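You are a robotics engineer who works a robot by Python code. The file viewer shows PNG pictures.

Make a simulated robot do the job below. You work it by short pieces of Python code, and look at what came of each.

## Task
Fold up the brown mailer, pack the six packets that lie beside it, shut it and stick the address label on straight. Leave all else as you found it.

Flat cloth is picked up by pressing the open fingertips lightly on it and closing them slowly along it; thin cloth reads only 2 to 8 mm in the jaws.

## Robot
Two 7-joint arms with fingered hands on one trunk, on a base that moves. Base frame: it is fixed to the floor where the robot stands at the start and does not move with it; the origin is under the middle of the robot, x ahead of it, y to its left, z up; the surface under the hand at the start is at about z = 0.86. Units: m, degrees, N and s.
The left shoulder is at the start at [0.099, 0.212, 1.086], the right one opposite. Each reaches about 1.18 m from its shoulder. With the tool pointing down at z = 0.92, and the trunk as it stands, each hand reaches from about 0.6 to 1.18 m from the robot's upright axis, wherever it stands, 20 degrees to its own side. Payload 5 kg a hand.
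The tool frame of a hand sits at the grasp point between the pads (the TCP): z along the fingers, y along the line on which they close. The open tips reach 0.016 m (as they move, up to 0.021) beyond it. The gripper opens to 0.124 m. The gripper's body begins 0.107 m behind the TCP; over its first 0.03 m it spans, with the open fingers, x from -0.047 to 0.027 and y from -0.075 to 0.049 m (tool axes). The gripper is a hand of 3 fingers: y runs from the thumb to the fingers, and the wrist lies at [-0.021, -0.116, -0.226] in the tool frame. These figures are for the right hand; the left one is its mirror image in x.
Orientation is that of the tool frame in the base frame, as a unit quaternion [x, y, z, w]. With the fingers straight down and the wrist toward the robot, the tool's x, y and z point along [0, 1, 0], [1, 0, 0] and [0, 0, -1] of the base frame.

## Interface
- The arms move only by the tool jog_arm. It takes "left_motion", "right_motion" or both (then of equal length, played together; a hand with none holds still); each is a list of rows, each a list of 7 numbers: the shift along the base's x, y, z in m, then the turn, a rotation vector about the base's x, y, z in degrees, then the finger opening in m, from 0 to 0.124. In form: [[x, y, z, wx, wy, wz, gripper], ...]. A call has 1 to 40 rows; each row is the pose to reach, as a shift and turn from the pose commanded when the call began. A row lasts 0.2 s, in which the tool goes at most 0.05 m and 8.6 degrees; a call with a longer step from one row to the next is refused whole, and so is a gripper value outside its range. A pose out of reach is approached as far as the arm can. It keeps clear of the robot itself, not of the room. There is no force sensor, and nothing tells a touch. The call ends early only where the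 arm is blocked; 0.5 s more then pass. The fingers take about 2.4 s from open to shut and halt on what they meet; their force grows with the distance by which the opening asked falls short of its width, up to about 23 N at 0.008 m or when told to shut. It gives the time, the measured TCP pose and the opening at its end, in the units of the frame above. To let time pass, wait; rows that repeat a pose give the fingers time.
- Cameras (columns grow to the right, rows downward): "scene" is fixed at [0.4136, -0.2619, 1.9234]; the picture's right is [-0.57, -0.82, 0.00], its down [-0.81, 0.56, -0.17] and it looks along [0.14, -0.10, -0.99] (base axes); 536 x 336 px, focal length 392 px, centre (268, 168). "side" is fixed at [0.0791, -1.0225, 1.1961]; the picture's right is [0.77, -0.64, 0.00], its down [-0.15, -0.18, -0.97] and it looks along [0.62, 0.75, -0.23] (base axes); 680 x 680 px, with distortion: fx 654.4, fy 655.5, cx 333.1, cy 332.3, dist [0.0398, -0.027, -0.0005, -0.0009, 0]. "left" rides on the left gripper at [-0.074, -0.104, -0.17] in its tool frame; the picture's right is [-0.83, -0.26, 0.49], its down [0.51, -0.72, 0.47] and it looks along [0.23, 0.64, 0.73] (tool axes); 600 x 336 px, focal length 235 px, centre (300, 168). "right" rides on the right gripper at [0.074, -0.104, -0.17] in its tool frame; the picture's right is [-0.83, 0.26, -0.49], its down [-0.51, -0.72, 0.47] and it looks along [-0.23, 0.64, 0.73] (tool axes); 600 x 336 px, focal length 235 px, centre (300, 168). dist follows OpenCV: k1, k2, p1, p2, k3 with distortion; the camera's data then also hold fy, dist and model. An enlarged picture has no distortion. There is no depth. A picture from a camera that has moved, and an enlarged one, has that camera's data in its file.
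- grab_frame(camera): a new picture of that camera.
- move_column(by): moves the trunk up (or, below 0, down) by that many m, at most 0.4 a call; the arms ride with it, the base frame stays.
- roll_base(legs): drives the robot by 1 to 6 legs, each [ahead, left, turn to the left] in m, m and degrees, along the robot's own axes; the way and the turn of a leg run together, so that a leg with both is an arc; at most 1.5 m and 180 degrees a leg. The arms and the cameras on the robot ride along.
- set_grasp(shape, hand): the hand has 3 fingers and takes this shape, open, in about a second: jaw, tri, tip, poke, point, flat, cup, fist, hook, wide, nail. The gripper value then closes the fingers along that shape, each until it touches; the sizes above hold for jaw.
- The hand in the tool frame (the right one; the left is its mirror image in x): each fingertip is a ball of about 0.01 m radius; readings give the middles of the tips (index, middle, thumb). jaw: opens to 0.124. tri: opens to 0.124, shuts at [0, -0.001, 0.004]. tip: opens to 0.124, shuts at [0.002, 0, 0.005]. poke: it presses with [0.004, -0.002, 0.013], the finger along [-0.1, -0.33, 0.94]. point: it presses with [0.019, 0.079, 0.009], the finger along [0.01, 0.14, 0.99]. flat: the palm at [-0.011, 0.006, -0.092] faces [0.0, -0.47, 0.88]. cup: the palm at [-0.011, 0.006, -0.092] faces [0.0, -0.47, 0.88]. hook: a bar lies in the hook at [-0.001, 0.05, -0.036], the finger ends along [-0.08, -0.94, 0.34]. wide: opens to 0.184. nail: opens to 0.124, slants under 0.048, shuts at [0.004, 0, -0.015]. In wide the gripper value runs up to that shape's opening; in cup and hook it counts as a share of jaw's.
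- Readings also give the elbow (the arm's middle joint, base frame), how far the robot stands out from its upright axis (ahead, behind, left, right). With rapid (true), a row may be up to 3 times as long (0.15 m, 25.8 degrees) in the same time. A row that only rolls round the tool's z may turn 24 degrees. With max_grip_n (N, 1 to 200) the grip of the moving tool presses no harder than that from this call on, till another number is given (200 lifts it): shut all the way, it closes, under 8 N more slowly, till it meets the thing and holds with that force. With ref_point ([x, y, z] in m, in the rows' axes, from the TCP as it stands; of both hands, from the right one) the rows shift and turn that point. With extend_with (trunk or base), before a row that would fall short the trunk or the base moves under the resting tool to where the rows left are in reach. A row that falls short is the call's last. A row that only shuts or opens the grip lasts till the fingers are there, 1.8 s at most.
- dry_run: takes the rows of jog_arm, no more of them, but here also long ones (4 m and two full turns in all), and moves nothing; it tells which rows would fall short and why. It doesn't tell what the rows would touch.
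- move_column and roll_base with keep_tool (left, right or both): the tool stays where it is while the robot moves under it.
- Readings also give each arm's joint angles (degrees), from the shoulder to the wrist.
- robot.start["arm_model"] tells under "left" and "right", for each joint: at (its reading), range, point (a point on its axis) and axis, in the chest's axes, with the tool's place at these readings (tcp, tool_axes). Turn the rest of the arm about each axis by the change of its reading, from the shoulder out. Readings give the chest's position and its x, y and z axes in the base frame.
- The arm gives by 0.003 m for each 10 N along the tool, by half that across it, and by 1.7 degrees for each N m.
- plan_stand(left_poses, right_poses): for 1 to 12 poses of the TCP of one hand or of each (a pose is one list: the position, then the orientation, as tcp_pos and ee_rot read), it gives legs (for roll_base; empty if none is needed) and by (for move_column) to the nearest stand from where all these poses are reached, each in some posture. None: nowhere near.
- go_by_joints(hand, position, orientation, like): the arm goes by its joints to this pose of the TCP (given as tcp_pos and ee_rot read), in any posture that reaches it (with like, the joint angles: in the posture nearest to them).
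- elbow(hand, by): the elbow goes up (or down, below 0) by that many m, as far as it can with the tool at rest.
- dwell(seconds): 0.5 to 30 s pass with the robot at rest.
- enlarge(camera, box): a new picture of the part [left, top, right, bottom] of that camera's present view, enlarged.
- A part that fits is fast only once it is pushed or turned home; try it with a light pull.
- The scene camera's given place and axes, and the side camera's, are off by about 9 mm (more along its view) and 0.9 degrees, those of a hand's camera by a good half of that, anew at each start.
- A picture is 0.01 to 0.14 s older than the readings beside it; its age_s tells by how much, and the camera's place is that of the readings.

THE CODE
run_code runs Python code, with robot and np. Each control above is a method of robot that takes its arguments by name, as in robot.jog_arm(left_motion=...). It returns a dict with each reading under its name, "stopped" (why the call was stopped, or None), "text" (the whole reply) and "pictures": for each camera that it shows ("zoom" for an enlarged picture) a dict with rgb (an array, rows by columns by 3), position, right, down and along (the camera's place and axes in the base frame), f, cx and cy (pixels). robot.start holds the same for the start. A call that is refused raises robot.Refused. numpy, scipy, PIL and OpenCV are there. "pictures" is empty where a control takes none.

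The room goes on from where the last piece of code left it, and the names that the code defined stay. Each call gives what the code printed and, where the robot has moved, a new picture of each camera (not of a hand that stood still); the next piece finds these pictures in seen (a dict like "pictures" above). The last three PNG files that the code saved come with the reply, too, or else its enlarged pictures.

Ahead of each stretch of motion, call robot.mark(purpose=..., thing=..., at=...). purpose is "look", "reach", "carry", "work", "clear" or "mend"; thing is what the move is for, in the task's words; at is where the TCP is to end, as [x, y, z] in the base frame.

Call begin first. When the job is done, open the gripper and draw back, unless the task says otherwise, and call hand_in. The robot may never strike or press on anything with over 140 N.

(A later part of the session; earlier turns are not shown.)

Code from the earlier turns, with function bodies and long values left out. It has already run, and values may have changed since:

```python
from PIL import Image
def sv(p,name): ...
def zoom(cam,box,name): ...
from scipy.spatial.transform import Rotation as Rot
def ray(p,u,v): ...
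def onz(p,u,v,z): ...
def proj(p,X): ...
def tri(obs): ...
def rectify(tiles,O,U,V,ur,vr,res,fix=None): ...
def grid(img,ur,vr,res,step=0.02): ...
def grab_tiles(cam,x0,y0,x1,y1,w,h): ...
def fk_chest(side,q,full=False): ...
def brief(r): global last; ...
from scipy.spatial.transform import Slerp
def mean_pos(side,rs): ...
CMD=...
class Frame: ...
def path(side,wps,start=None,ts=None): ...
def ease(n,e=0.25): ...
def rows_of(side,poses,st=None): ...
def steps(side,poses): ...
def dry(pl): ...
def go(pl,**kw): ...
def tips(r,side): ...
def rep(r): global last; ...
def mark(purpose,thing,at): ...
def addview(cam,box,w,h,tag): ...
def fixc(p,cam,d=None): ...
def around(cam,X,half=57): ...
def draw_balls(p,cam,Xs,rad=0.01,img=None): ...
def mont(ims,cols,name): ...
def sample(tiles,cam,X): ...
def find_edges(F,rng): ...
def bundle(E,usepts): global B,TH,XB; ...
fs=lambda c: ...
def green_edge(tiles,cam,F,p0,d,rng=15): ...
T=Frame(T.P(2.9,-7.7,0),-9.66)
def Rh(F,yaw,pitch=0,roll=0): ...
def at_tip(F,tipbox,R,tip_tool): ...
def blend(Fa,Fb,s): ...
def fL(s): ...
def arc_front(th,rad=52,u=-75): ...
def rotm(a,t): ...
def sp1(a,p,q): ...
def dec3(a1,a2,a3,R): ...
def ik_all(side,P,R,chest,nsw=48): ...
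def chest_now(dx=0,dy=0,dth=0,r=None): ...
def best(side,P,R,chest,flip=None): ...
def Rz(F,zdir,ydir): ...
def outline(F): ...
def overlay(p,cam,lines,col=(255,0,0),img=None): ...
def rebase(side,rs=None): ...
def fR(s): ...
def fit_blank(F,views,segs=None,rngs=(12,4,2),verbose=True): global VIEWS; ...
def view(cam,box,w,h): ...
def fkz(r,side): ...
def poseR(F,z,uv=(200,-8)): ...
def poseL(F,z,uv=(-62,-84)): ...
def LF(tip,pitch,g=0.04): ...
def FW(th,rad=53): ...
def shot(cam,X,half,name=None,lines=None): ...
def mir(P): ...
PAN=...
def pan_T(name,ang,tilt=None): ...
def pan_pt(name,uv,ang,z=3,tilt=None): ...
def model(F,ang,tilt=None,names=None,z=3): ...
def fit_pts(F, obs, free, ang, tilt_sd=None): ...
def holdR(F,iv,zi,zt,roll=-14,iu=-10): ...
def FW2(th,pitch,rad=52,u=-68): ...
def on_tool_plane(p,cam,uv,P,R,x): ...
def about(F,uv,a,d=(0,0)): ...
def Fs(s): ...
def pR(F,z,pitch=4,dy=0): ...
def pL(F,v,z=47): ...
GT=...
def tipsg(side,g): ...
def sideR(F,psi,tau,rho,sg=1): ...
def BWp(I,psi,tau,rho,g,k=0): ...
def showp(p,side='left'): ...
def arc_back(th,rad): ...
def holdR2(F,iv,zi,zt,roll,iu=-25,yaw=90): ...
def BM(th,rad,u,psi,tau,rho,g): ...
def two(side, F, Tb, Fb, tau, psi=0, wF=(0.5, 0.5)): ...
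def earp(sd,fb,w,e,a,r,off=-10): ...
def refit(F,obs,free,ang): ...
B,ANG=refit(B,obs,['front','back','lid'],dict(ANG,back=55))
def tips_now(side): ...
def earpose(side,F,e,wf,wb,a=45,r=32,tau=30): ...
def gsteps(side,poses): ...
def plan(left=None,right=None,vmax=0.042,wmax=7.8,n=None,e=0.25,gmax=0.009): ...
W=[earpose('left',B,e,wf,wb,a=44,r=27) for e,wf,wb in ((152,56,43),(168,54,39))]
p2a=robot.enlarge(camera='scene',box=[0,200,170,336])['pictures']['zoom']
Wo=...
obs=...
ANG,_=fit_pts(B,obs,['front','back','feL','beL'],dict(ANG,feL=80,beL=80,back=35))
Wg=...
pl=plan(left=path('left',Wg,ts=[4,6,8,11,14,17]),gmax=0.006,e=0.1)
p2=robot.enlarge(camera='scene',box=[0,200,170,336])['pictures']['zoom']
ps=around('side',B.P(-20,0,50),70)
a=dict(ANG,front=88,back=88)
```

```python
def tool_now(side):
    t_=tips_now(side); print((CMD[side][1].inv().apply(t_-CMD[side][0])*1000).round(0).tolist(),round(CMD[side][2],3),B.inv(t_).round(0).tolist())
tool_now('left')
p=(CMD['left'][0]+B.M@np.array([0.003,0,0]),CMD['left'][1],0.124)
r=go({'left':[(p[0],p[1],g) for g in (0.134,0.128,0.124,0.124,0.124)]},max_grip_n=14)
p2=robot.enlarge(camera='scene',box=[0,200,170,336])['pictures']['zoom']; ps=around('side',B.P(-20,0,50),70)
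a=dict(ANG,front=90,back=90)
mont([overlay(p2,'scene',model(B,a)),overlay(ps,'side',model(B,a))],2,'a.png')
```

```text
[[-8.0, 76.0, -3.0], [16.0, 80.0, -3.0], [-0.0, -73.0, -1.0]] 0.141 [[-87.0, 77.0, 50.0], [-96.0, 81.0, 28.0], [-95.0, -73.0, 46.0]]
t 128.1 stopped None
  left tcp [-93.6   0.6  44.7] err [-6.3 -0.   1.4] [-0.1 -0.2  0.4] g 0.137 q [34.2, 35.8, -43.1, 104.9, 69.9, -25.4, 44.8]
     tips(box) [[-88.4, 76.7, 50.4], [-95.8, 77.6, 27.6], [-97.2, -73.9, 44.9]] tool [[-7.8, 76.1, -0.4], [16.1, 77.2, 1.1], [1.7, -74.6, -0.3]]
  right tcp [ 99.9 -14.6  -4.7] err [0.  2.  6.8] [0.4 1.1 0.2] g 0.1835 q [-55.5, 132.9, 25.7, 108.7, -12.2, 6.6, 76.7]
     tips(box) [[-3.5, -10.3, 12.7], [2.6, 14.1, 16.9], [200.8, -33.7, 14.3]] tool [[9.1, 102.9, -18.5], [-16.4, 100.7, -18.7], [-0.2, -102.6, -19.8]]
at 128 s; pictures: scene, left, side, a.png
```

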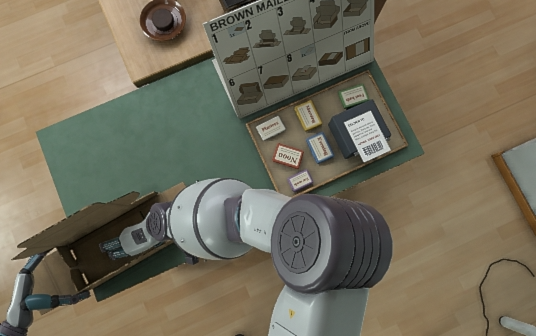

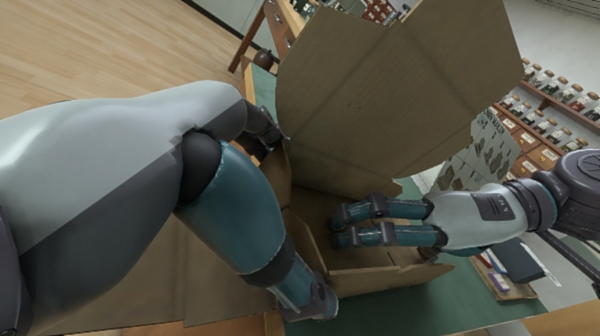

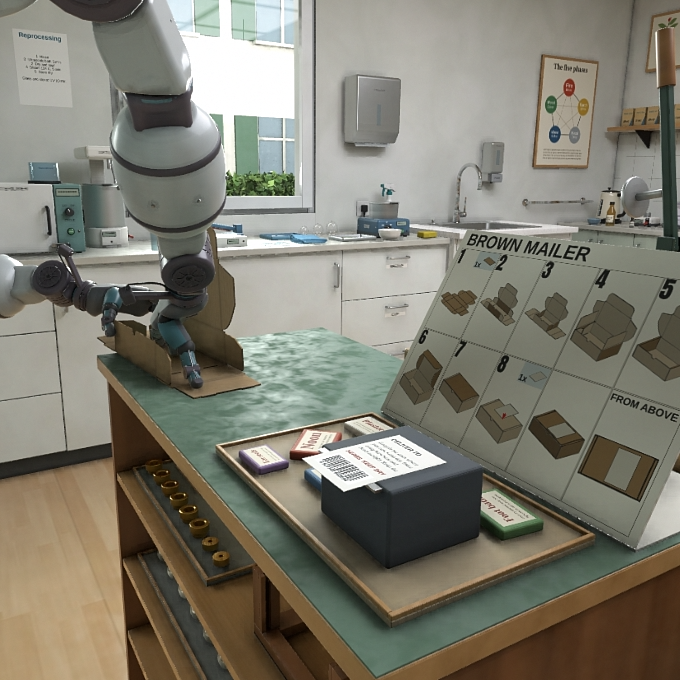

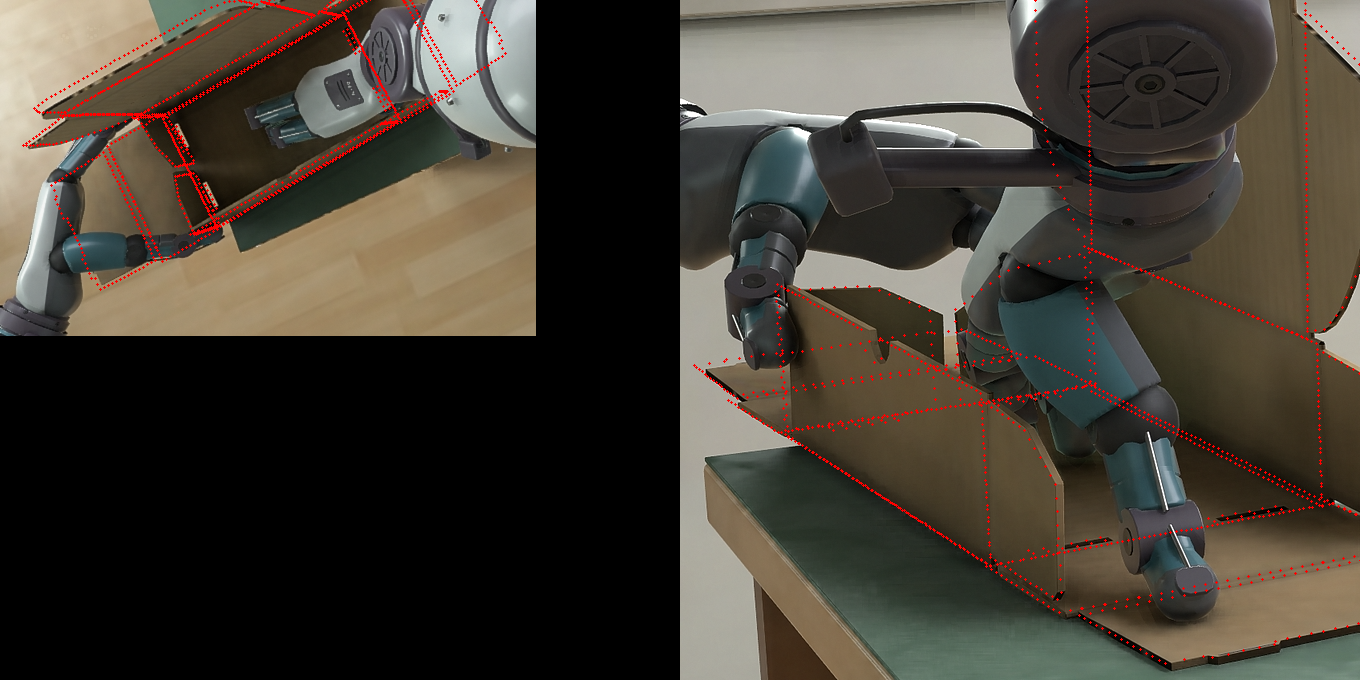

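```python
GT[0.0]=[(-8,10,5),(16,10,5),(0,-11,4)]
ANG.update(front=92,back=92,feL=88,beL=88,lid=0)
R0r=CMD['right'][1]
Rm=Slerp([0,1],Rot.from_quat([R0r.as_quat(),earpose('right',B,0,92,92,tau=25)[1].as_quat()]))
PR1=two('right',B,(192,-93,36),(192,93,36),25)
WR=[(CMD['right'][0]+B.M@np.array([0.004,0,0.022]),R0r,0.184),(B.P(175,-12,45),Rm(0.12),0.175),(B.P(225,-5,60),Rm(0.55),0.17),PR1]
pl=plan(right=path('right',WR,ts=[2,6,12,18]),left=path('left',[(CMD['left'][0]+B.M@np.array([-0.004,0,0]),CMD['left'][1],0.124)]*2,ts=[1.5,18]))
for p in pl['right'][::2]: showp(p,'right')
dry(pl)
WE=[earpose('right',B,e,92,92,a=44,r=32,tau=25) for e in (0,25,50,75,100,120,140,158)]
for p in WE: showp(p,'right'); print('  g',round(p[2],3))
dry({'right':pl['right'][::2]+WE+[two('right',B,(92,-80,46),(86,80,38),22)]})
```

```text
[[-1.0, -12.0, 9.0], [2.0, 12.0, 12.0], [200.0, -36.0, 13.0]] wrist [209. -49. 220.]
[[1.0, -12.0, 22.0], [5.0, 12.0, 26.0], [202.0, -36.0, 26.0]] wrist [211. -49. 233.]
[[21.0, -6.0, 42.0], [26.0, 18.0, 45.0], [219.0, -39.0, 39.0]] wrist [237. -46. 248.]
[[67.0, 4.0, 62.0], [74.0, 28.0, 63.0], [258.0, -41.0, 50.0]] wrist [291. -41. 259.]
[[100.0, 19.0, 77.0], [109.0, 42.0, 76.0], [279.0, -50.0, 50.0]] wrist [337. -36. 254.]
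[[132.0, 38.0, 90.0], [144.0, 59.0, 84.0], [291.0, -62.0, 48.0]] wrist [383. -37. 240.]
[[161.0, 55.0, 96.0], [175.0, 73.0, 87.0], [293.0, -73.0, 47.0]] wrist [417. -45. 220.]
[[179.0, 70.0, 95.0], [194.0, 84.0, 82.0], [280.0, -82.0, 46.0]] wrist [433. -58. 195.]
[[190.0, 82.0, 85.0], [205.0, 92.0, 67.0], [256.0, -89.0, 43.0]] wrist [434. -76. 165.]
[[192.0, 89.0, 67.0], [205.0, 94.0, 47.0], [224.0, -93.0, 40.0]] wrist [419. -97. 134.]
[[188.0, 92.0, 52.0], [200.0, 94.0, 30.0], [199.0, -93.0, 37.0]] wrist [ 402. -112.  113.]
22 rows: every row is in reach
left fingertips at the last pose, as now bent (base frame): [[0.693, 0.175, 0.907], [0.695, 0.183, 0.884], [0.544, 0.194, 0.903]]
right fingertips at the last pose, as now bent (base frame): [[0.703, -0.108, 0.911], [0.702, -0.118, 0.888], [0.498, -0.1, 0.898]]
[[145.0, 77.0, 45.0], [155.0, 78.0, 23.0], [150.0, -77.0, 34.0]] wrist [ 363. -119.  109.]
  g 0.135
[[146.0, 57.0, 44.0], [156.0, 58.0, 22.0], [151.0, -58.0, 33.0]] wrist [ 368. -117.  109.]
  g 0.094
[[138.0, 39.0, 43.0], [148.0, 40.0, 22.0], [143.0, -40.0, 33.0]] wrist [ 360. -119.  107.]
  g 0.058
[[123.0, 26.0, 42.0], [134.0, 27.0, 22.0], [128.0, -26.0, 32.0]] wrist [ 343. -124.  103.]
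  g 0.032
[[104.0, 20.0, 42.0], [115.0, 21.0, 21.0], [110.0, -21.0, 32.0]] wrist [ 325. -125.  100.]
  g 0.02
[[89.0, 21.0, 42.0], [99.0, 23.0, 22.0], [94.0, -22.0, 32.0]] wrist [ 309. -125.  101.]
  g 0.023
[[74.0, 28.0, 43.0], [85.0, 29.0, 22.0], [80.0, -29.0, 32.0]] wrist [ 295. -123.  104.]
  g 0.037
[[64.0, 38.0, 43.0], [75.0, 39.0, 22.0], [70.0, -39.0, 33.0]] wrist [ 286. -120.  107.]
  g 0.057
20 rows: every row is in reach
right fingertips at the last pose, as now bent (base frame): [[0.71, -0.012, 0.915], [0.708, -0.02, 0.892], [0.505, -0.009, 0.911]]
at 128 s; pictures: scene, side
```

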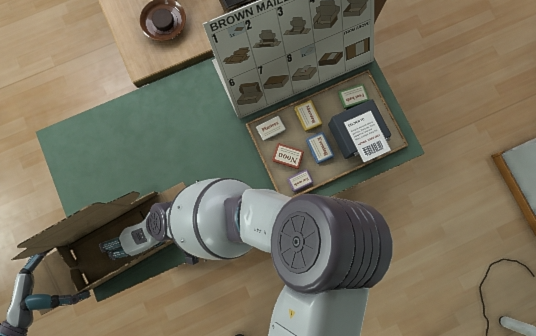

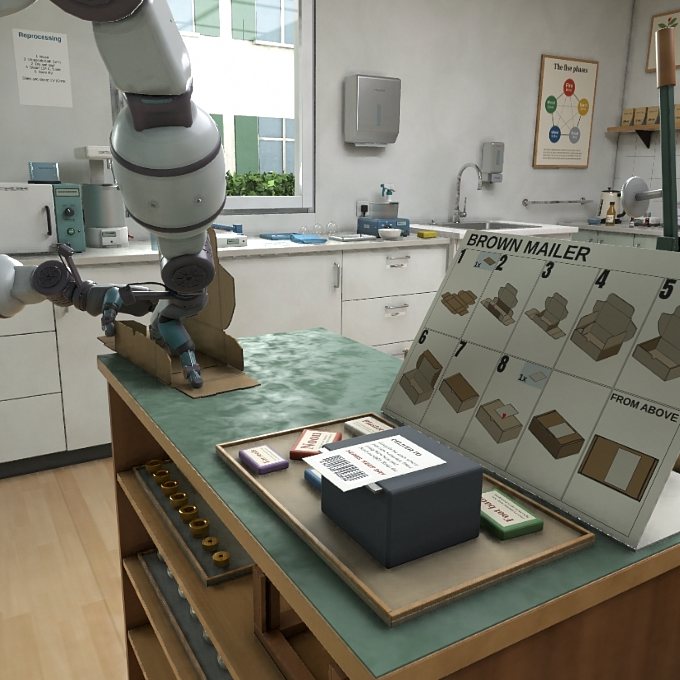

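```python
WR=[(CMD['right'][0]+B.M@np.array([0.004,0,0.022]),R0r,0.184),(B.P(188,-14,45),Rm(0.12),0.175),(B.P(238,-7,58),Rm(0.55),0.168),PR1]
pl=plan(right=path('right',WR,ts=[2,6,12,18]),left=path('left',[(CMD['left'][0]+B.M@np.array([-0.004,0,0]),CMD['left'][1],0.124)]*2,ts=[1.5,18]))
mark('reach','right ears of the mailer',PR1[0])
r=go(pl)
p2=robot.enlarge(camera='scene',box=[0,170,230,315])['pictures']['zoom']; ps=around('side',B.P(20,0,50),70)
mont([overlay(p2,'scene',model(B,ANG)),overlay(ps,'side',model(B,ANG))],2,'a.png')
```

```text
t 133.0 stopped None
  left tcp [-91.4   2.5  43.2] err [-0.1  1.8 -0.1] [ 0.1 -0.2  0.2] g 0.1334 q [34.5, 35.9, -43.2, 105.0, 70.5, -25.3, 44.2]
     tips(box) [[-84.9, 79.3, 49.1], [-91.1, 79.2, 27.1], [-92.5, -70.6, 45.6]] tool [[-8.2, 76.9, 0.5], [14.5, 77.0, 2.8], [-1.5, -73.1, 1.4]]
  right tcp [183.3   2.   34. ] err [1.3 0.6 0.6] [ 0.4 -0.2 -0.5] g 0.1678 q [-64.9, 117.6, 22.2, 99.0, 71.3, 40.7, 79.4]
     tips(box) [[190.5, 93.3, 48.3], [200.0, 95.6, 26.6], [191.8, -91.9, 35.3]] tool [[7.8, 91.7, -10.7], [-15.9, 93.5, -10.0], [-0.3, -93.7, -10.2]]
at 133 s; pictures: scene, right, left, side, a.png
```

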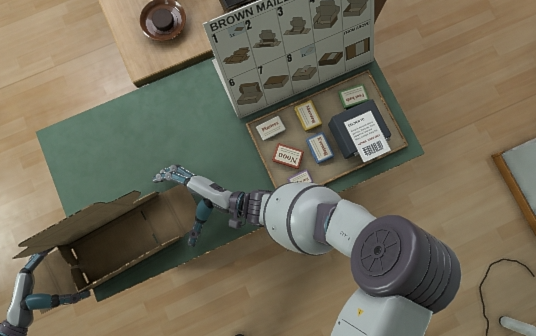

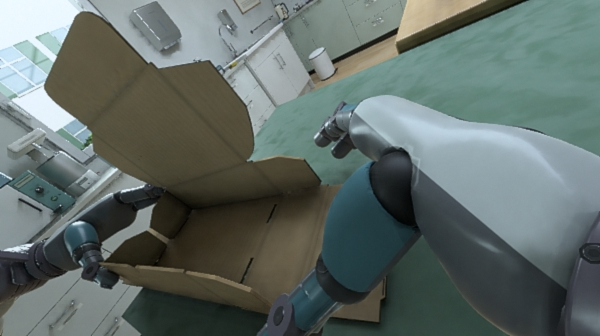

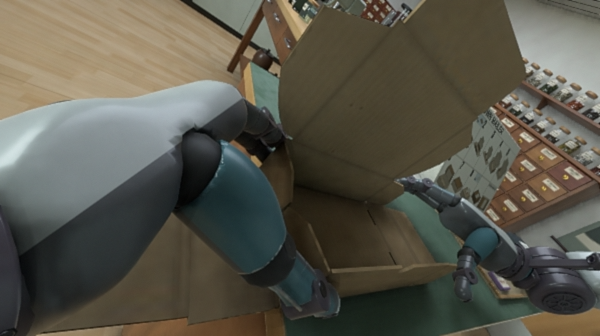

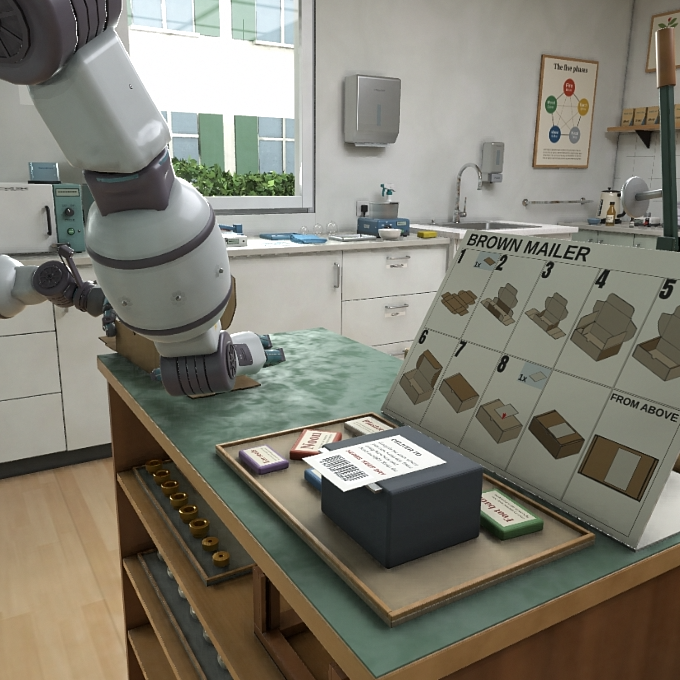

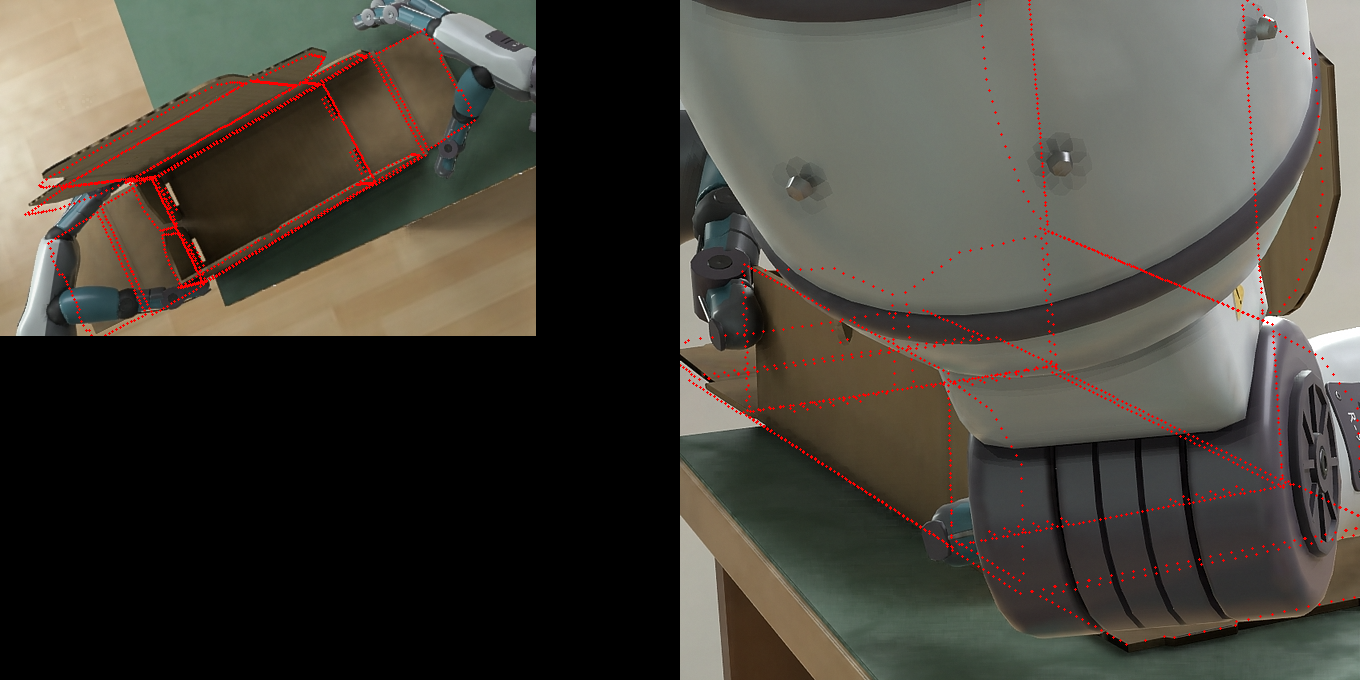

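```python
B=Frame(B.P(2,2,0),B.ang)
WE=[two('right',B,(160,-85,34),(160,85,34),25)]+[earpose('right',B,e,91,91,a=44,r=32,tau=25) for e in (10,30,52,75,100)]
pl=plan(right=path('right',WE,ts=[3.5,7.5,12,16,19.5,22]),gmax=0.008,e=0.08)
mark('work','right ears of the mailer',earpose('right',B,158,91,91,a=44,r=32,tau=25)[0])
r=go(pl); print(CMD['right'][2])
p2=robot.enlarge(camera='scene',box=[0,170,230,315])['pictures']['zoom']; sv(p2,'a.png')
```

```text
t 137.8 stopped None
  left tcp [-98.    0.5  43.1] err [-4.7  1.8 -0.2] [-0.  -0.1  0.4] g 0.1338 q [34.2, 36.1, -43.3, 104.6, 71.1, -25.0, 43.8]
     tips(box) [[-91.8, 77.3, 48.9], [-98.1, 77.2, 26.9], [-99.8, -71.6, 44.7]] tool [[-8.2, 76.9, 0.5], [14.5, 77.0, 2.8], [-0.3, -72.1, 0.7]]
  right tcp [113.6   0.3  37.1] err [0.9 0.  1.1] [ 0.  -0.4 -0. ] g 0.0335 q [-65.6, 125.7, 19.4, 103.2, 88.1, 46.1, 63.9]
     tips(box) [[108.0, 22.0, 44.9], [117.7, 21.2, 24.6], [111.2, -21.6, 33.8]] tool [[7.7, 22.2, 2.8], [-14.7, 19.6, 2.7], [-0.2, -22.2, 2.4]]
0.02121254074285244
at 138 s; pictures: scene, right, left, side, a.png
```

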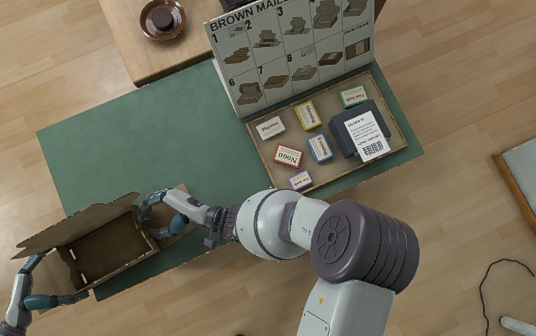

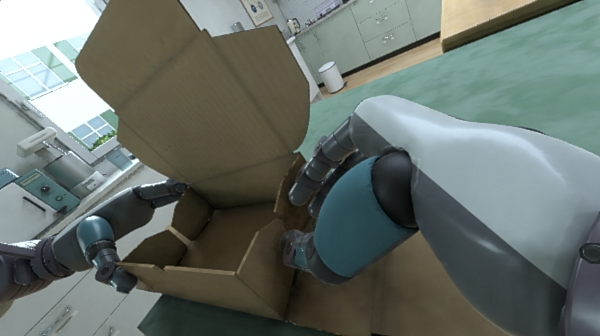

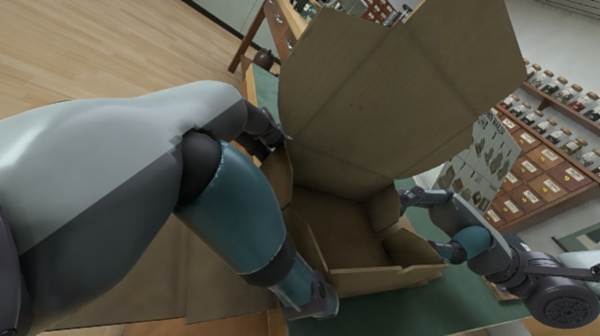

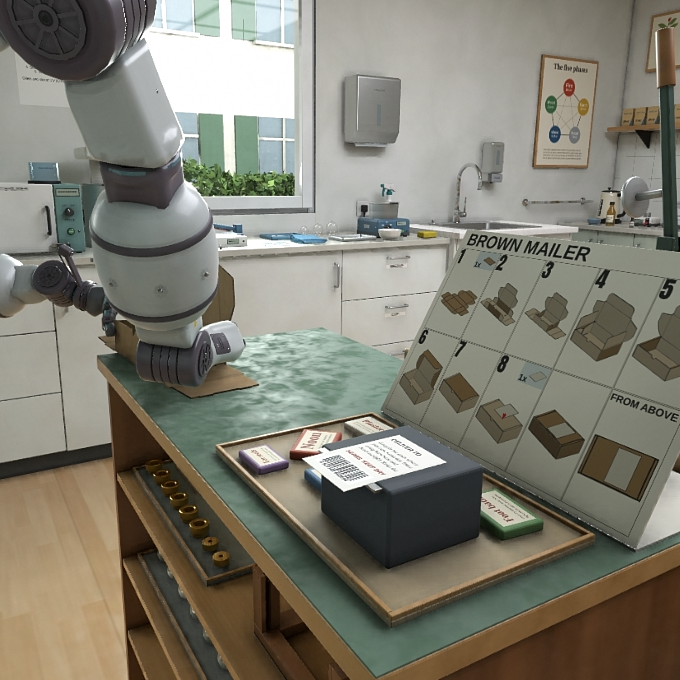

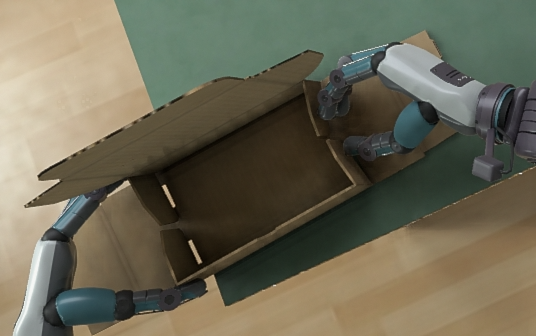

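```python
Bq=Frame(B.P(-5,-1,0),B.ang)
WE=[earpose('right',Bq,e,91,91,a=44,r=32,tau=25) for e in (115,135,150,162)]
pl=plan(right=path('right',WE,ts=[2,4.5,7,10]),gmax=0.006,vmax=0.01,e=0.08); pl['right']+=[WE[-1]]
r=go(pl); print(CMD['right'][2])
p2=robot.enlarge(camera='scene',box=[0,170,230,315])['pictures']['zoom']; sv(p2,'a.png')
```

```text
t 140.7 stopped None
  left tcp [-96.3   2.3  43.2] err [-2.9  3.6 -0.1] [ 0.3 -0.1  1.5] g 0.1363 q [33.4, 35.7, -42.6, 105.0, 68.5, -24.6, 45.6]
     tips(box) [[-94.5, 84.2, 50.6], [-98.0, 81.6, 27.5], [-98.5, -77.0, 44.6]] tool [[-8.3, 81.8, -2.8], [14.5, 79.5, 2.6], [0.2, -79.3, -1.0]]
  right tcp [70.1 -0.  36.6] err [4.1 0.9 0. ] [-0.4  0.  -0.8] g 0.066 q [-65.8, 129.6, 20.4, 105.8, 94.9, 44.5, 61.4]
     tips(box) [[61.7, 40.8, 44.1], [73.5, 37.9, 22.8], [67.3, -38.1, 34.2]] tool [[9.1, 41.0, 5.5], [-15.1, 37.4, 3.7], [0.2, -38.2, 2.6]]
0.06303058148540516
at 141 s; pictures: scene, right, left, side, a.png
```

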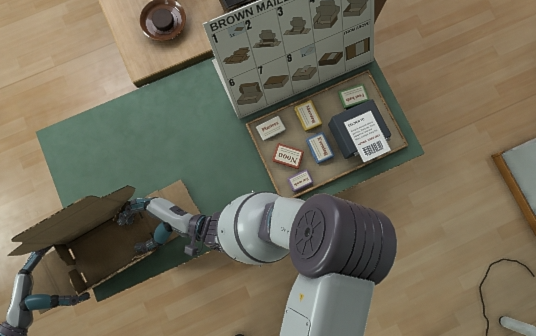

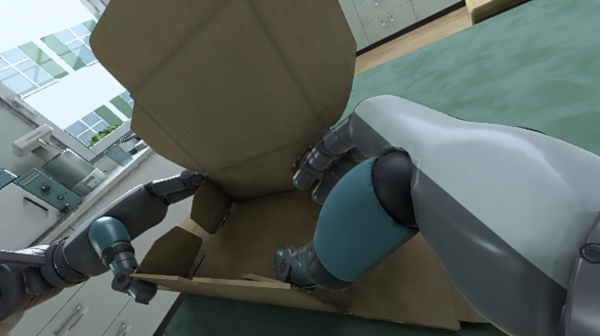

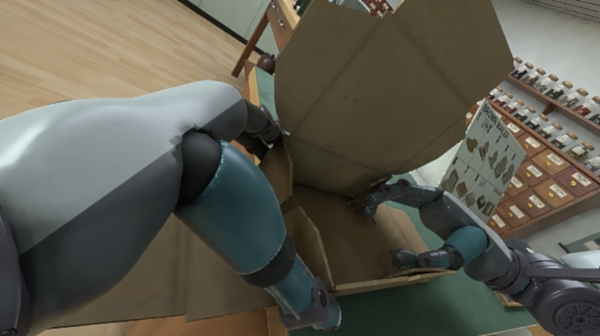

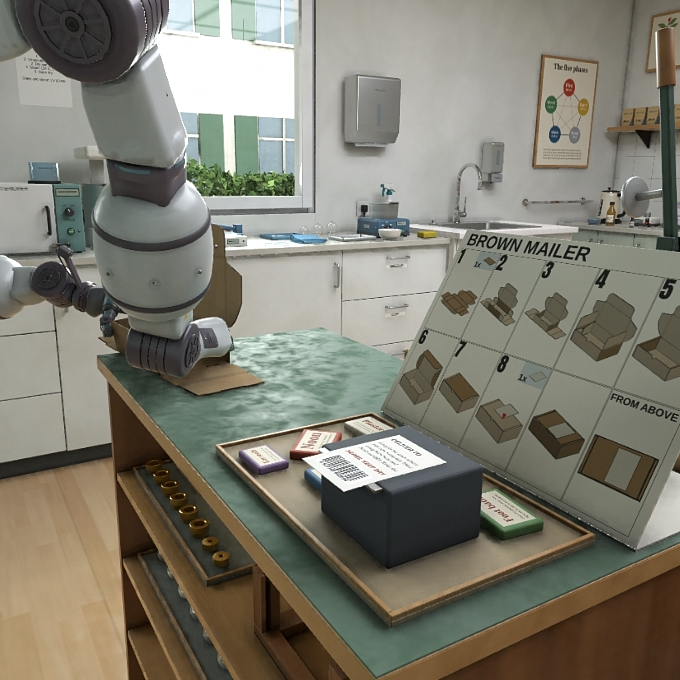

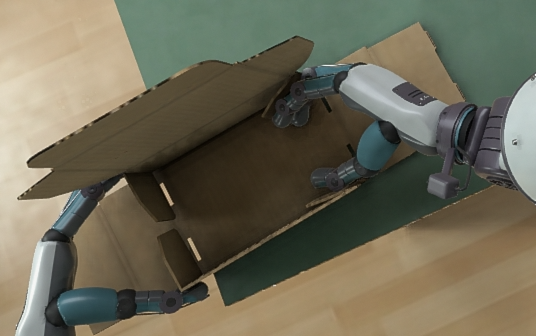

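```python
Wo=[two('right',B,(90,-32,35),(90,36,35),25),two('right',B,(128,-42,38),(128,50,38),24),two('right',B,(136,-90,44),(133,98,40),22)]
mark('reach','front and back walls of the mailer',B.P(90,0,42))
r=go(plan(right=path('right',Wo,ts=[2,5,15]),gmax=0.0095,e=0.05)); print(CMD['right'][2])
p2=robot.enlarge(camera='scene',box=[30,185,220,304])['pictures']['zoom']; pr=robot.enlarge(camera='right',box=[60,150,390,335])['pictures']['zoom']
mont([overlay(p2,'scene',model(B,dict(ANG,feR=85,beR=85),names=['base'])),np.asarray(pr['rgb']).astype(np.uint8)],1,'a.png')
```

```text
t 144.5 stopped None
  left tcp [-94.1   0.6  41.5] err [-0.8  2.  -1.8] [ 0.  -0.   0.9] g 0.1326 q [33.7, 35.7, -43.0, 104.8, 69.5, -24.8, 44.9]
     tips(box) [[-87.6, 73.9, 46.3], [-94.0, 73.3, 23.9], [-94.8, -68.9, 41.4]] tool [[-7.6, 73.3, 1.9], [15.6, 73.0, 4.4], [1.0, -69.5, 1.7]]
  right tcp [124.6   6.1  39.5] err [ 1.2  1.  -0.1] [ 0.5 -0.3 -0.3] g 0.1166 q [-64.0, 128.0, 16.0, 100.5, 83.8, 48.1, 75.4]
     tips(box) [[118.7, 77.3, 46.2], [125.0, 70.8, 23.8], [121.0, -59.1, 37.5]] tool [[7.6, 71.3, 2.6], [-15.4, 64.5, 5.3], [0.3, -65.2, 4.4]]
0.16785602994177423
at 145 s; pictures: scene, right, left, side, a.png
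```

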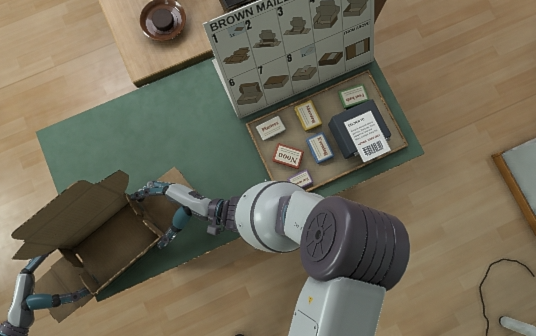

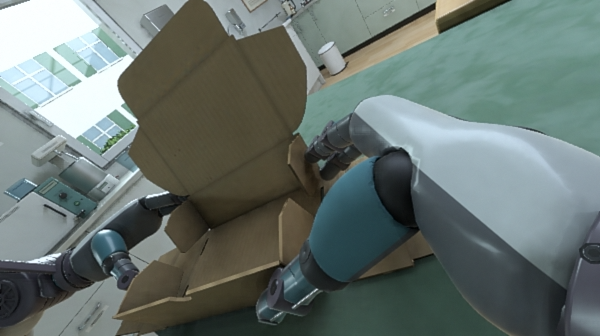

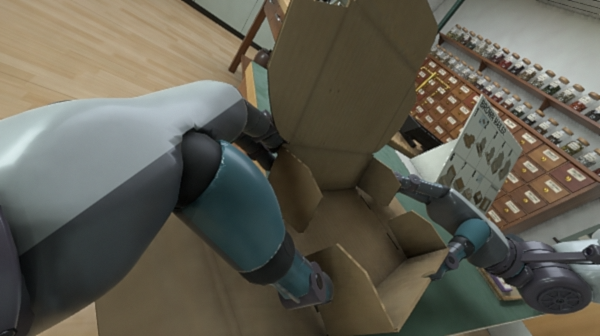

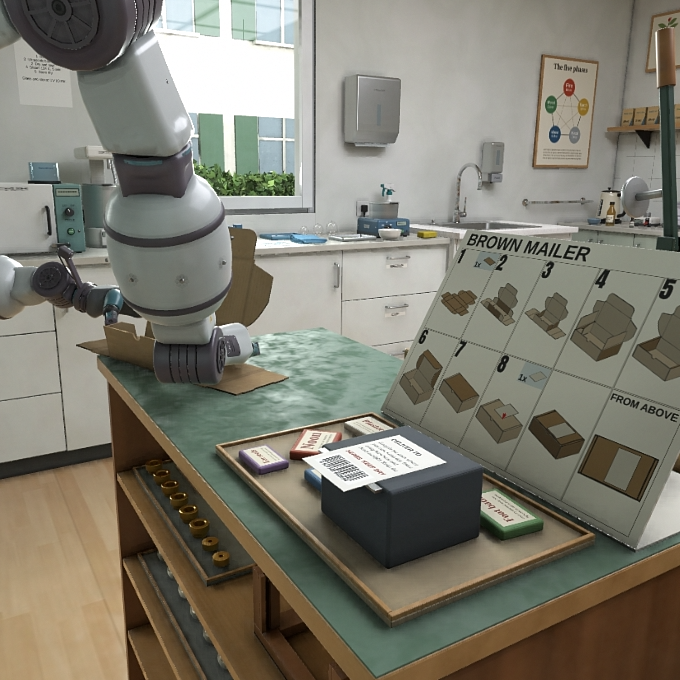

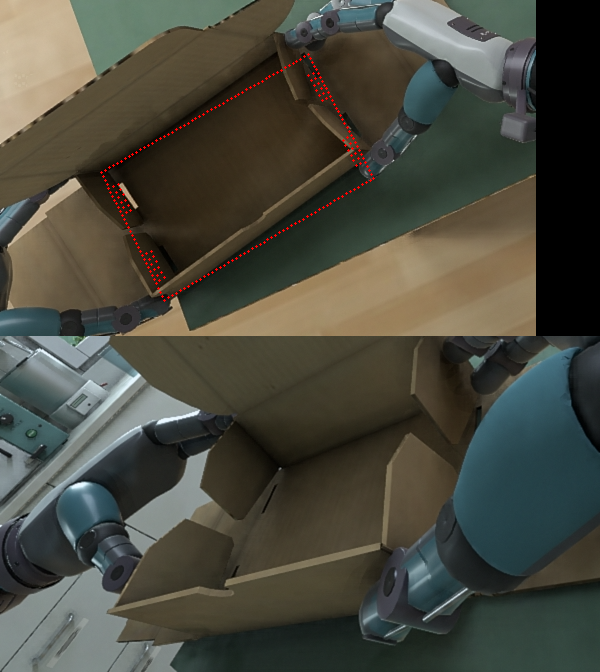

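```python
tool_now('left'); tool_now('right')
p2=robot.enlarge(camera='scene',box=[10,190,170,290+0])['pictures']['zoom']; p2b=robot.enlarge(camera='scene',box=[10,236,170,336])['pictures']['zoom']; p2c=robot.enlarge(camera='scene',box=[90,165,250,265])['pictures']['zoom']
pr=robot.enlarge(camera='right',box=[60,150,390,335])['pictures']['zoom']; pl_=robot.enlarge(camera='left',box=[200,130,520,336])['pictures']['zoom']; ps=around('side',B.P(20,0,50),90)
U8=lambda p:np.asarray(p['rgb']).astype(np.uint8)
mont([U8(p2b),U8(p2c),U8(pr),U8(pl_)],2,'a.png'); sv(ps,'b.png')
```

```text
[[-7.0, 66.0, 5.0], [15.0, 72.0, 5.0], [-0.0, -72.0, 2.0]] 0.124 [[-83.0, 64.0, 47.0], [-91.0, 70.0, 26.0], [-95.0, -74.0, 45.0]]
[[9.0, 93.0, -12.0], [-15.0, 95.0, -11.0], [-1.0, -96.0, -13.0]] 0.168 [[130.0, 99.0, 53.0], [138.0, 100.0, 30.0], [137.0, -90.0, 44.0]]
at 146 s; pictures: scene, right, left, side, a.png, b.png
```

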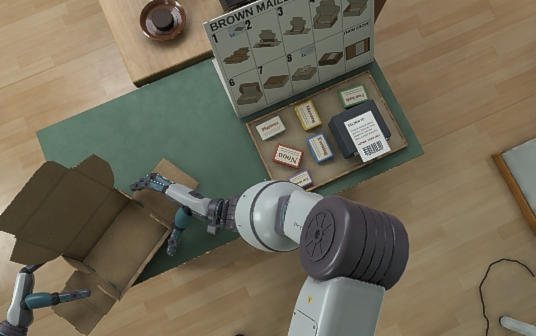

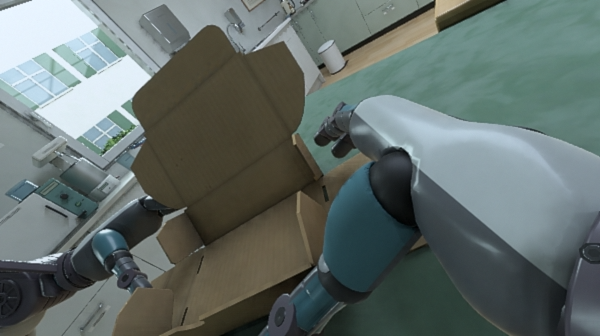

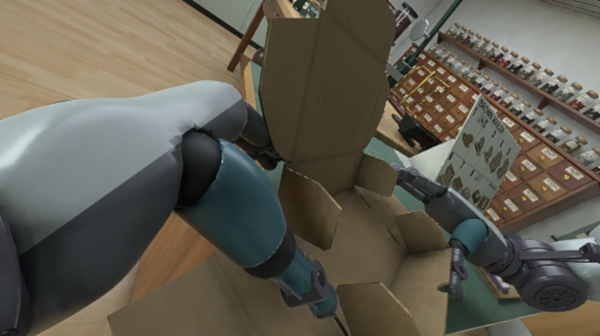

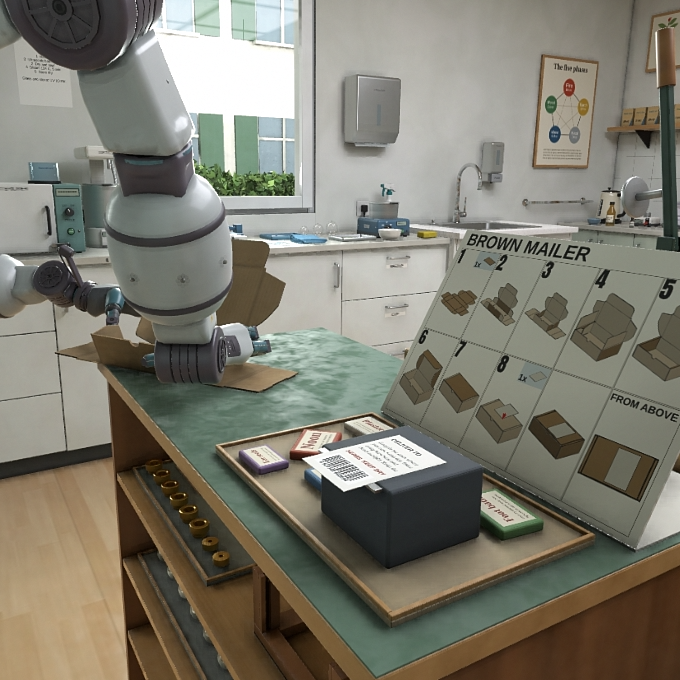

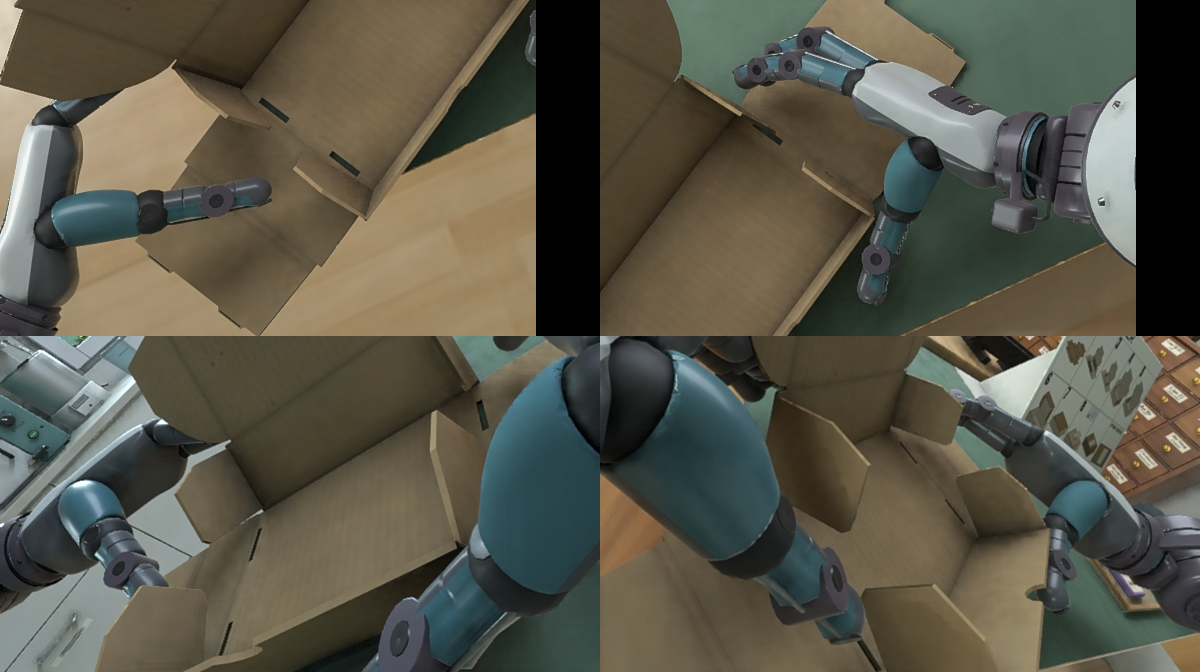

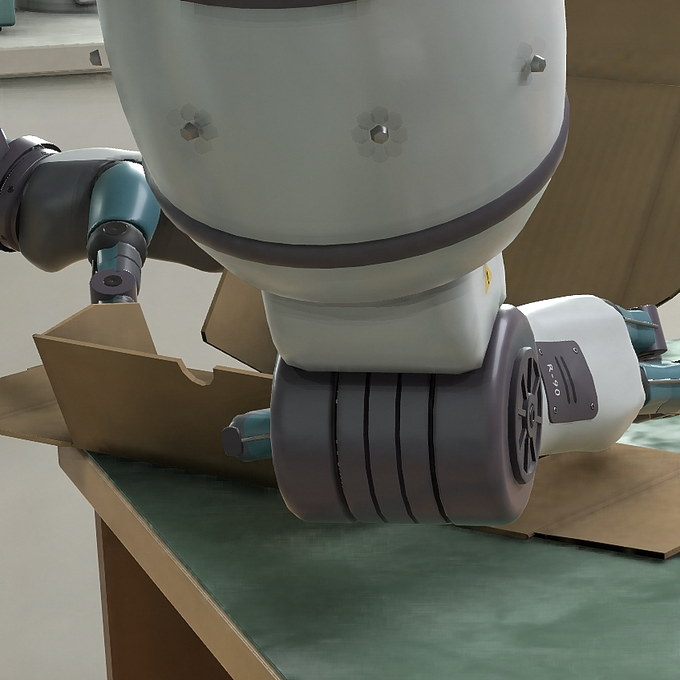

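```python
Bprev=B
obs=[('scene',p2b,'base',(-102.7,49),3,(260,99)),('scene',p2b,'base',(-102.7,21.5),3,(289,121)),('scene',p2b,'base',(-102.7,-21.5),3,(331,152)),('scene',p2b,'base',(-102.7,-49),3,(360,173)),
     ('scene',p2b,'inL',(-241,61.2),3,(136,241)),('scene',p2b,'front',(-106,-130.7),0,(367,219)),('scene',p2b,'back',(-106,130.7),3,(173,63)),('scene',p2b,'feL',(-168.7,-74),1.5,(306,149)),('scene',p2b,'beL',(-168.7,74),1.5,(268,127)),
     ('scene',p2c,'base',(102.7,49),3,(153,123)),('scene',p2c,'base',(102.7,21.5),3,(181,143)),('scene',p2c,'inR',(241,61.2),3,(284,1)),('scene',p2c,'inR',(241,-61.2),3,(366,60)),
     ('scene',p2c,'front',(106,-130.7),1.5,(272,214)),('scene',p2c,'back',(106,130.7),1.5,(80,76)),('scene',p2c,'feR',(168.7,-74),1.5,(205,162)),('scene',p2c,'beR',(168.7,74),1.5,(141,115))]
B,ANG=refit(Frame(B.o,B.ang+22),obs,['front','back','feL','beL','feR','beR'],dict(ANG,front=70,back=55,feR=85,beR=85))
mont([overlay(p2b,'scene',model(B,ANG)),overlay(p2c,'scene',model(B,ANG)),overlay(pr,'right',model(B,ANG)),overlay(pl_,'left',model(B,ANG))],2,'a.png')
tool_now('left'); tool_now('right')
print('table corner, left edge, front edge',[B.inv(T.P(*x,0)).round(0) for x in ((0,0),(0,200),(200,0))])
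def com(ang):
    m=0;c=0
    for k,v in PAN.items():
        P=np.array(v[3],float); x,y=P.T; cr=x*np.roll(y,-1)-np.roll(x,-1)*y; A_=cr.sum()/2; cc=np.array([((x+np.roll(x,-1))*cr).sum(),((y+np.roll(y,-1))*cr).sum()])/(6*A_)
        m+=abs(A_); c=c+abs(A_)*pan_pt(k,cc,ang,1.5)[0]
    return m/1e6,c/m
print(com(ANG),T.inv(B.P(com(ANG)[1])))
```

```text
{'front': 76.7, 'back': 39.9, 'feL': 91.0, 'beL': 96.0, 'feR': 92.1, 'beR': 89.1} tilt [ 26.9 -24.6  -0.   -0.    0.    2. ] res [  3.    1.7   1.4   1.    1.8   2.6   0.5   2.9   0.1   0.3  -2.9   0.8  -2.1  -4.4   0.9   0.7 -11.1  -7.9   5.7   2.2   4.7   2.2 -24.4 -17.1   5.6   5.3
   0.2   2.5  -0.4  -5.9   3.1   2.2  13.8  10.6]
at T [126.  104.5   0. ] 30.11
[[-7.0, 66.0, 5.0], [15.0, 72.0, 5.0], [-0.0, -72.0, 2.0]] 0.124 [[-76.0, 118.0, 47.0], [-81.0, 127.0, 26.0], [-142.0, -3.0, 45.0]]
[[9.0, 93.0, -12.0], [-15.0, 95.0, -11.0], [-1.0, -96.0, -13.0]] 0.168 [[133.0, 63.0, 53.0], [141.0, 61.0, 30.0], [62.0, -113.0, 44.0]]
table corner, left edge, front edge [array([-161.,  -27.,    0.]), array([-61., 146.,   0.]), array([  12., -128.,    0.])]
(np.float64(0.15027799), array([ 0.0675, 58.6574, 39.0843])) [ 96.6807 155.2819  39.0843]
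at 146 s; pictures: scene, side, a.png
```

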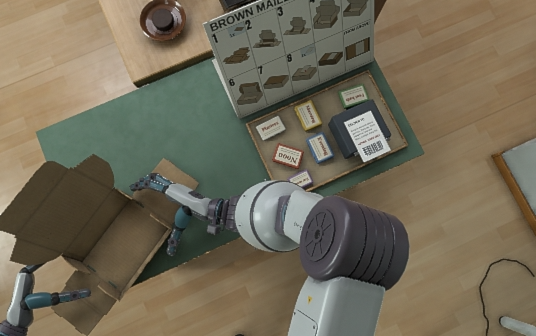

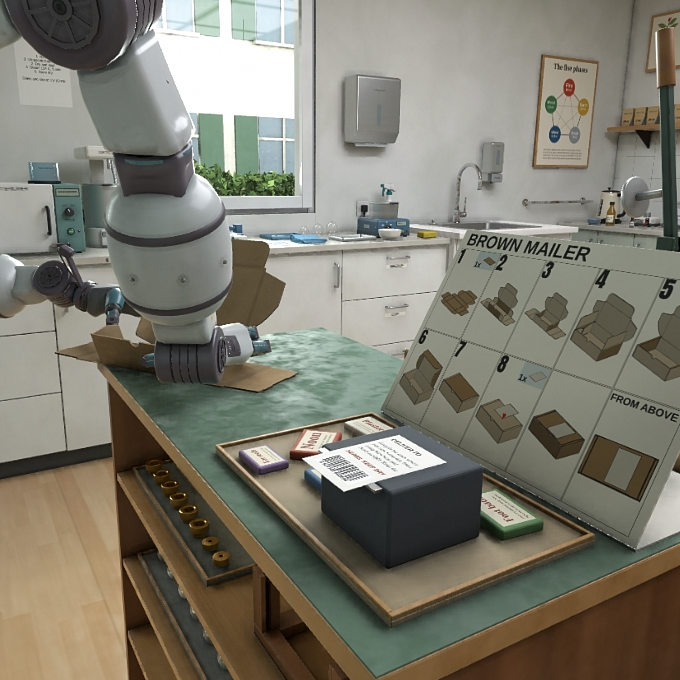

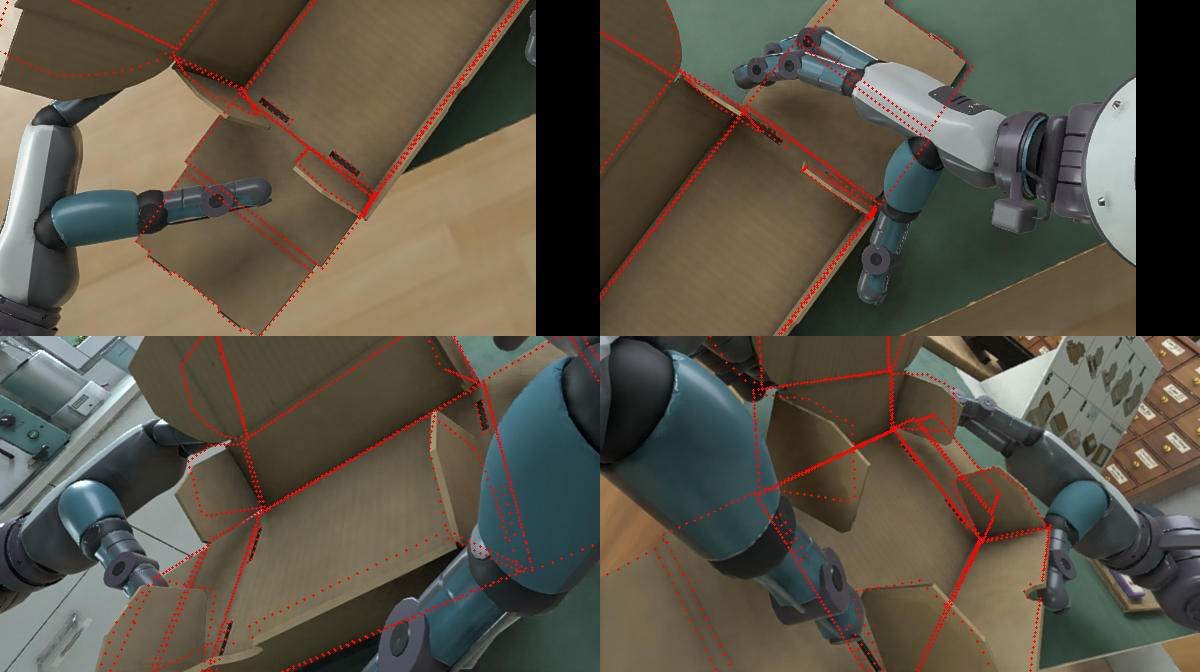

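```python
obs=[('scene',p2b,'base',(-102.7,49),3,(260,99)),('scene',p2b,'base',(-102.7,21.5),3,(289,121)),('scene',p2b,'base',(-102.7,-21.5),3,(331,152)),('scene',p2b,'base',(-102.7,-49),3,(360,173)),
     ('scene',p2b,'inL',(-241,61.2),3,(136,241)),('scene',p2b,'front',(-106,-130.7),0,(367,219)),('scene',p2b,'back',(-106,130.7),3,(173,63)),('scene',p2b,'feL',(-168.7,-74),1.5,(306,149)),
     ('scene',p2c,'base',(102.7,49),3,(153,123)),('scene',p2c,'base',(102.7,21.5),3,(181,143)),('scene',p2c,'inR',(241,-61.2),3,(366,60)),
     ('scene',p2c,'front',(106,-130.7),1.5,(272,214)),('scene',p2c,'back',(106,130.7),1.5,(80,76)),
     ('side',ps,'front',(-106,-130.7),0,(34,338)),('side',ps,'front',(0,-120),0,(201,386)),('side',ps,'inR',(241,-61.2),3,(664,553)),('side',ps,'front',(-106,-67),0,(73,447)),('side',ps,'feL',(-168.7,-112.3),1.5,(137,304)),
     ('left',pl_,'beL',(-168.7,112.3),1.5,(869-600,464-336)),('left',pl_,'beL',(-168.7,74),1.5,(857-600,520-336)),('left',pl_,'back',(-106,130.7),3,(780-600,388-336)),('left',pl_,'front',(106,-130.7),3,(1047-600,529-336)),
     ('right',pr,'beL',(-168.7,112.3),1.5,(177,494-336)),('right',pr,'back',(-106,130.7),3,(229,443-336)),('right',pr,'feR',(168.7,-112.3),1.5,(434,412-336)),('right',pr,'front',(106,-130.7),3,(458,544-336))]
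B,ANG=refit(B,obs,['front','back','feL','beL','feR'],dict(ANG,back=50))
mont([overlay(p2b,'scene',model(B,ANG)),overlay(p2c,'scene',model(B,ANG)),overlay(pr,'right',model(B,ANG)),overlay(pl_,'left',model(B,ANG))],2,'a.png')
Image.fromarray(overlay(ps,'side',model(B,ANG))).save('b.png')
```

```text
{'front': 71.0, 'back': 56.7, 'feL': 91.4, 'beL': 94.5, 'feR': 92.0} tilt [0.5 3.8 0.  0.  0.  0.6] res [ 0.9  0.2 -0.5 -0.8  0.2  0.4 -0.9  0.4 -0.9 -0.3  1.3  1.3  0.1  3.6 -1.   0.4  1.9 -0.6  1.  -0.8  1.3  0.7  2.5  2.1  1.4 -1.6 -1.1 -0.2  0.7 -0.   2.
  1.7  1.   0.7  1.4 -0.1 -1.2 -0.8 -3.8  3.6 -2.8  2.7  2.1 -1.8  1.6 -4.4 -2.8  0.7 -0.7 -1.1 -1.3 -3.2]
at T [124.6 108.    0. ] 30.73
at 146 s; pictures: a.png, b.png
```

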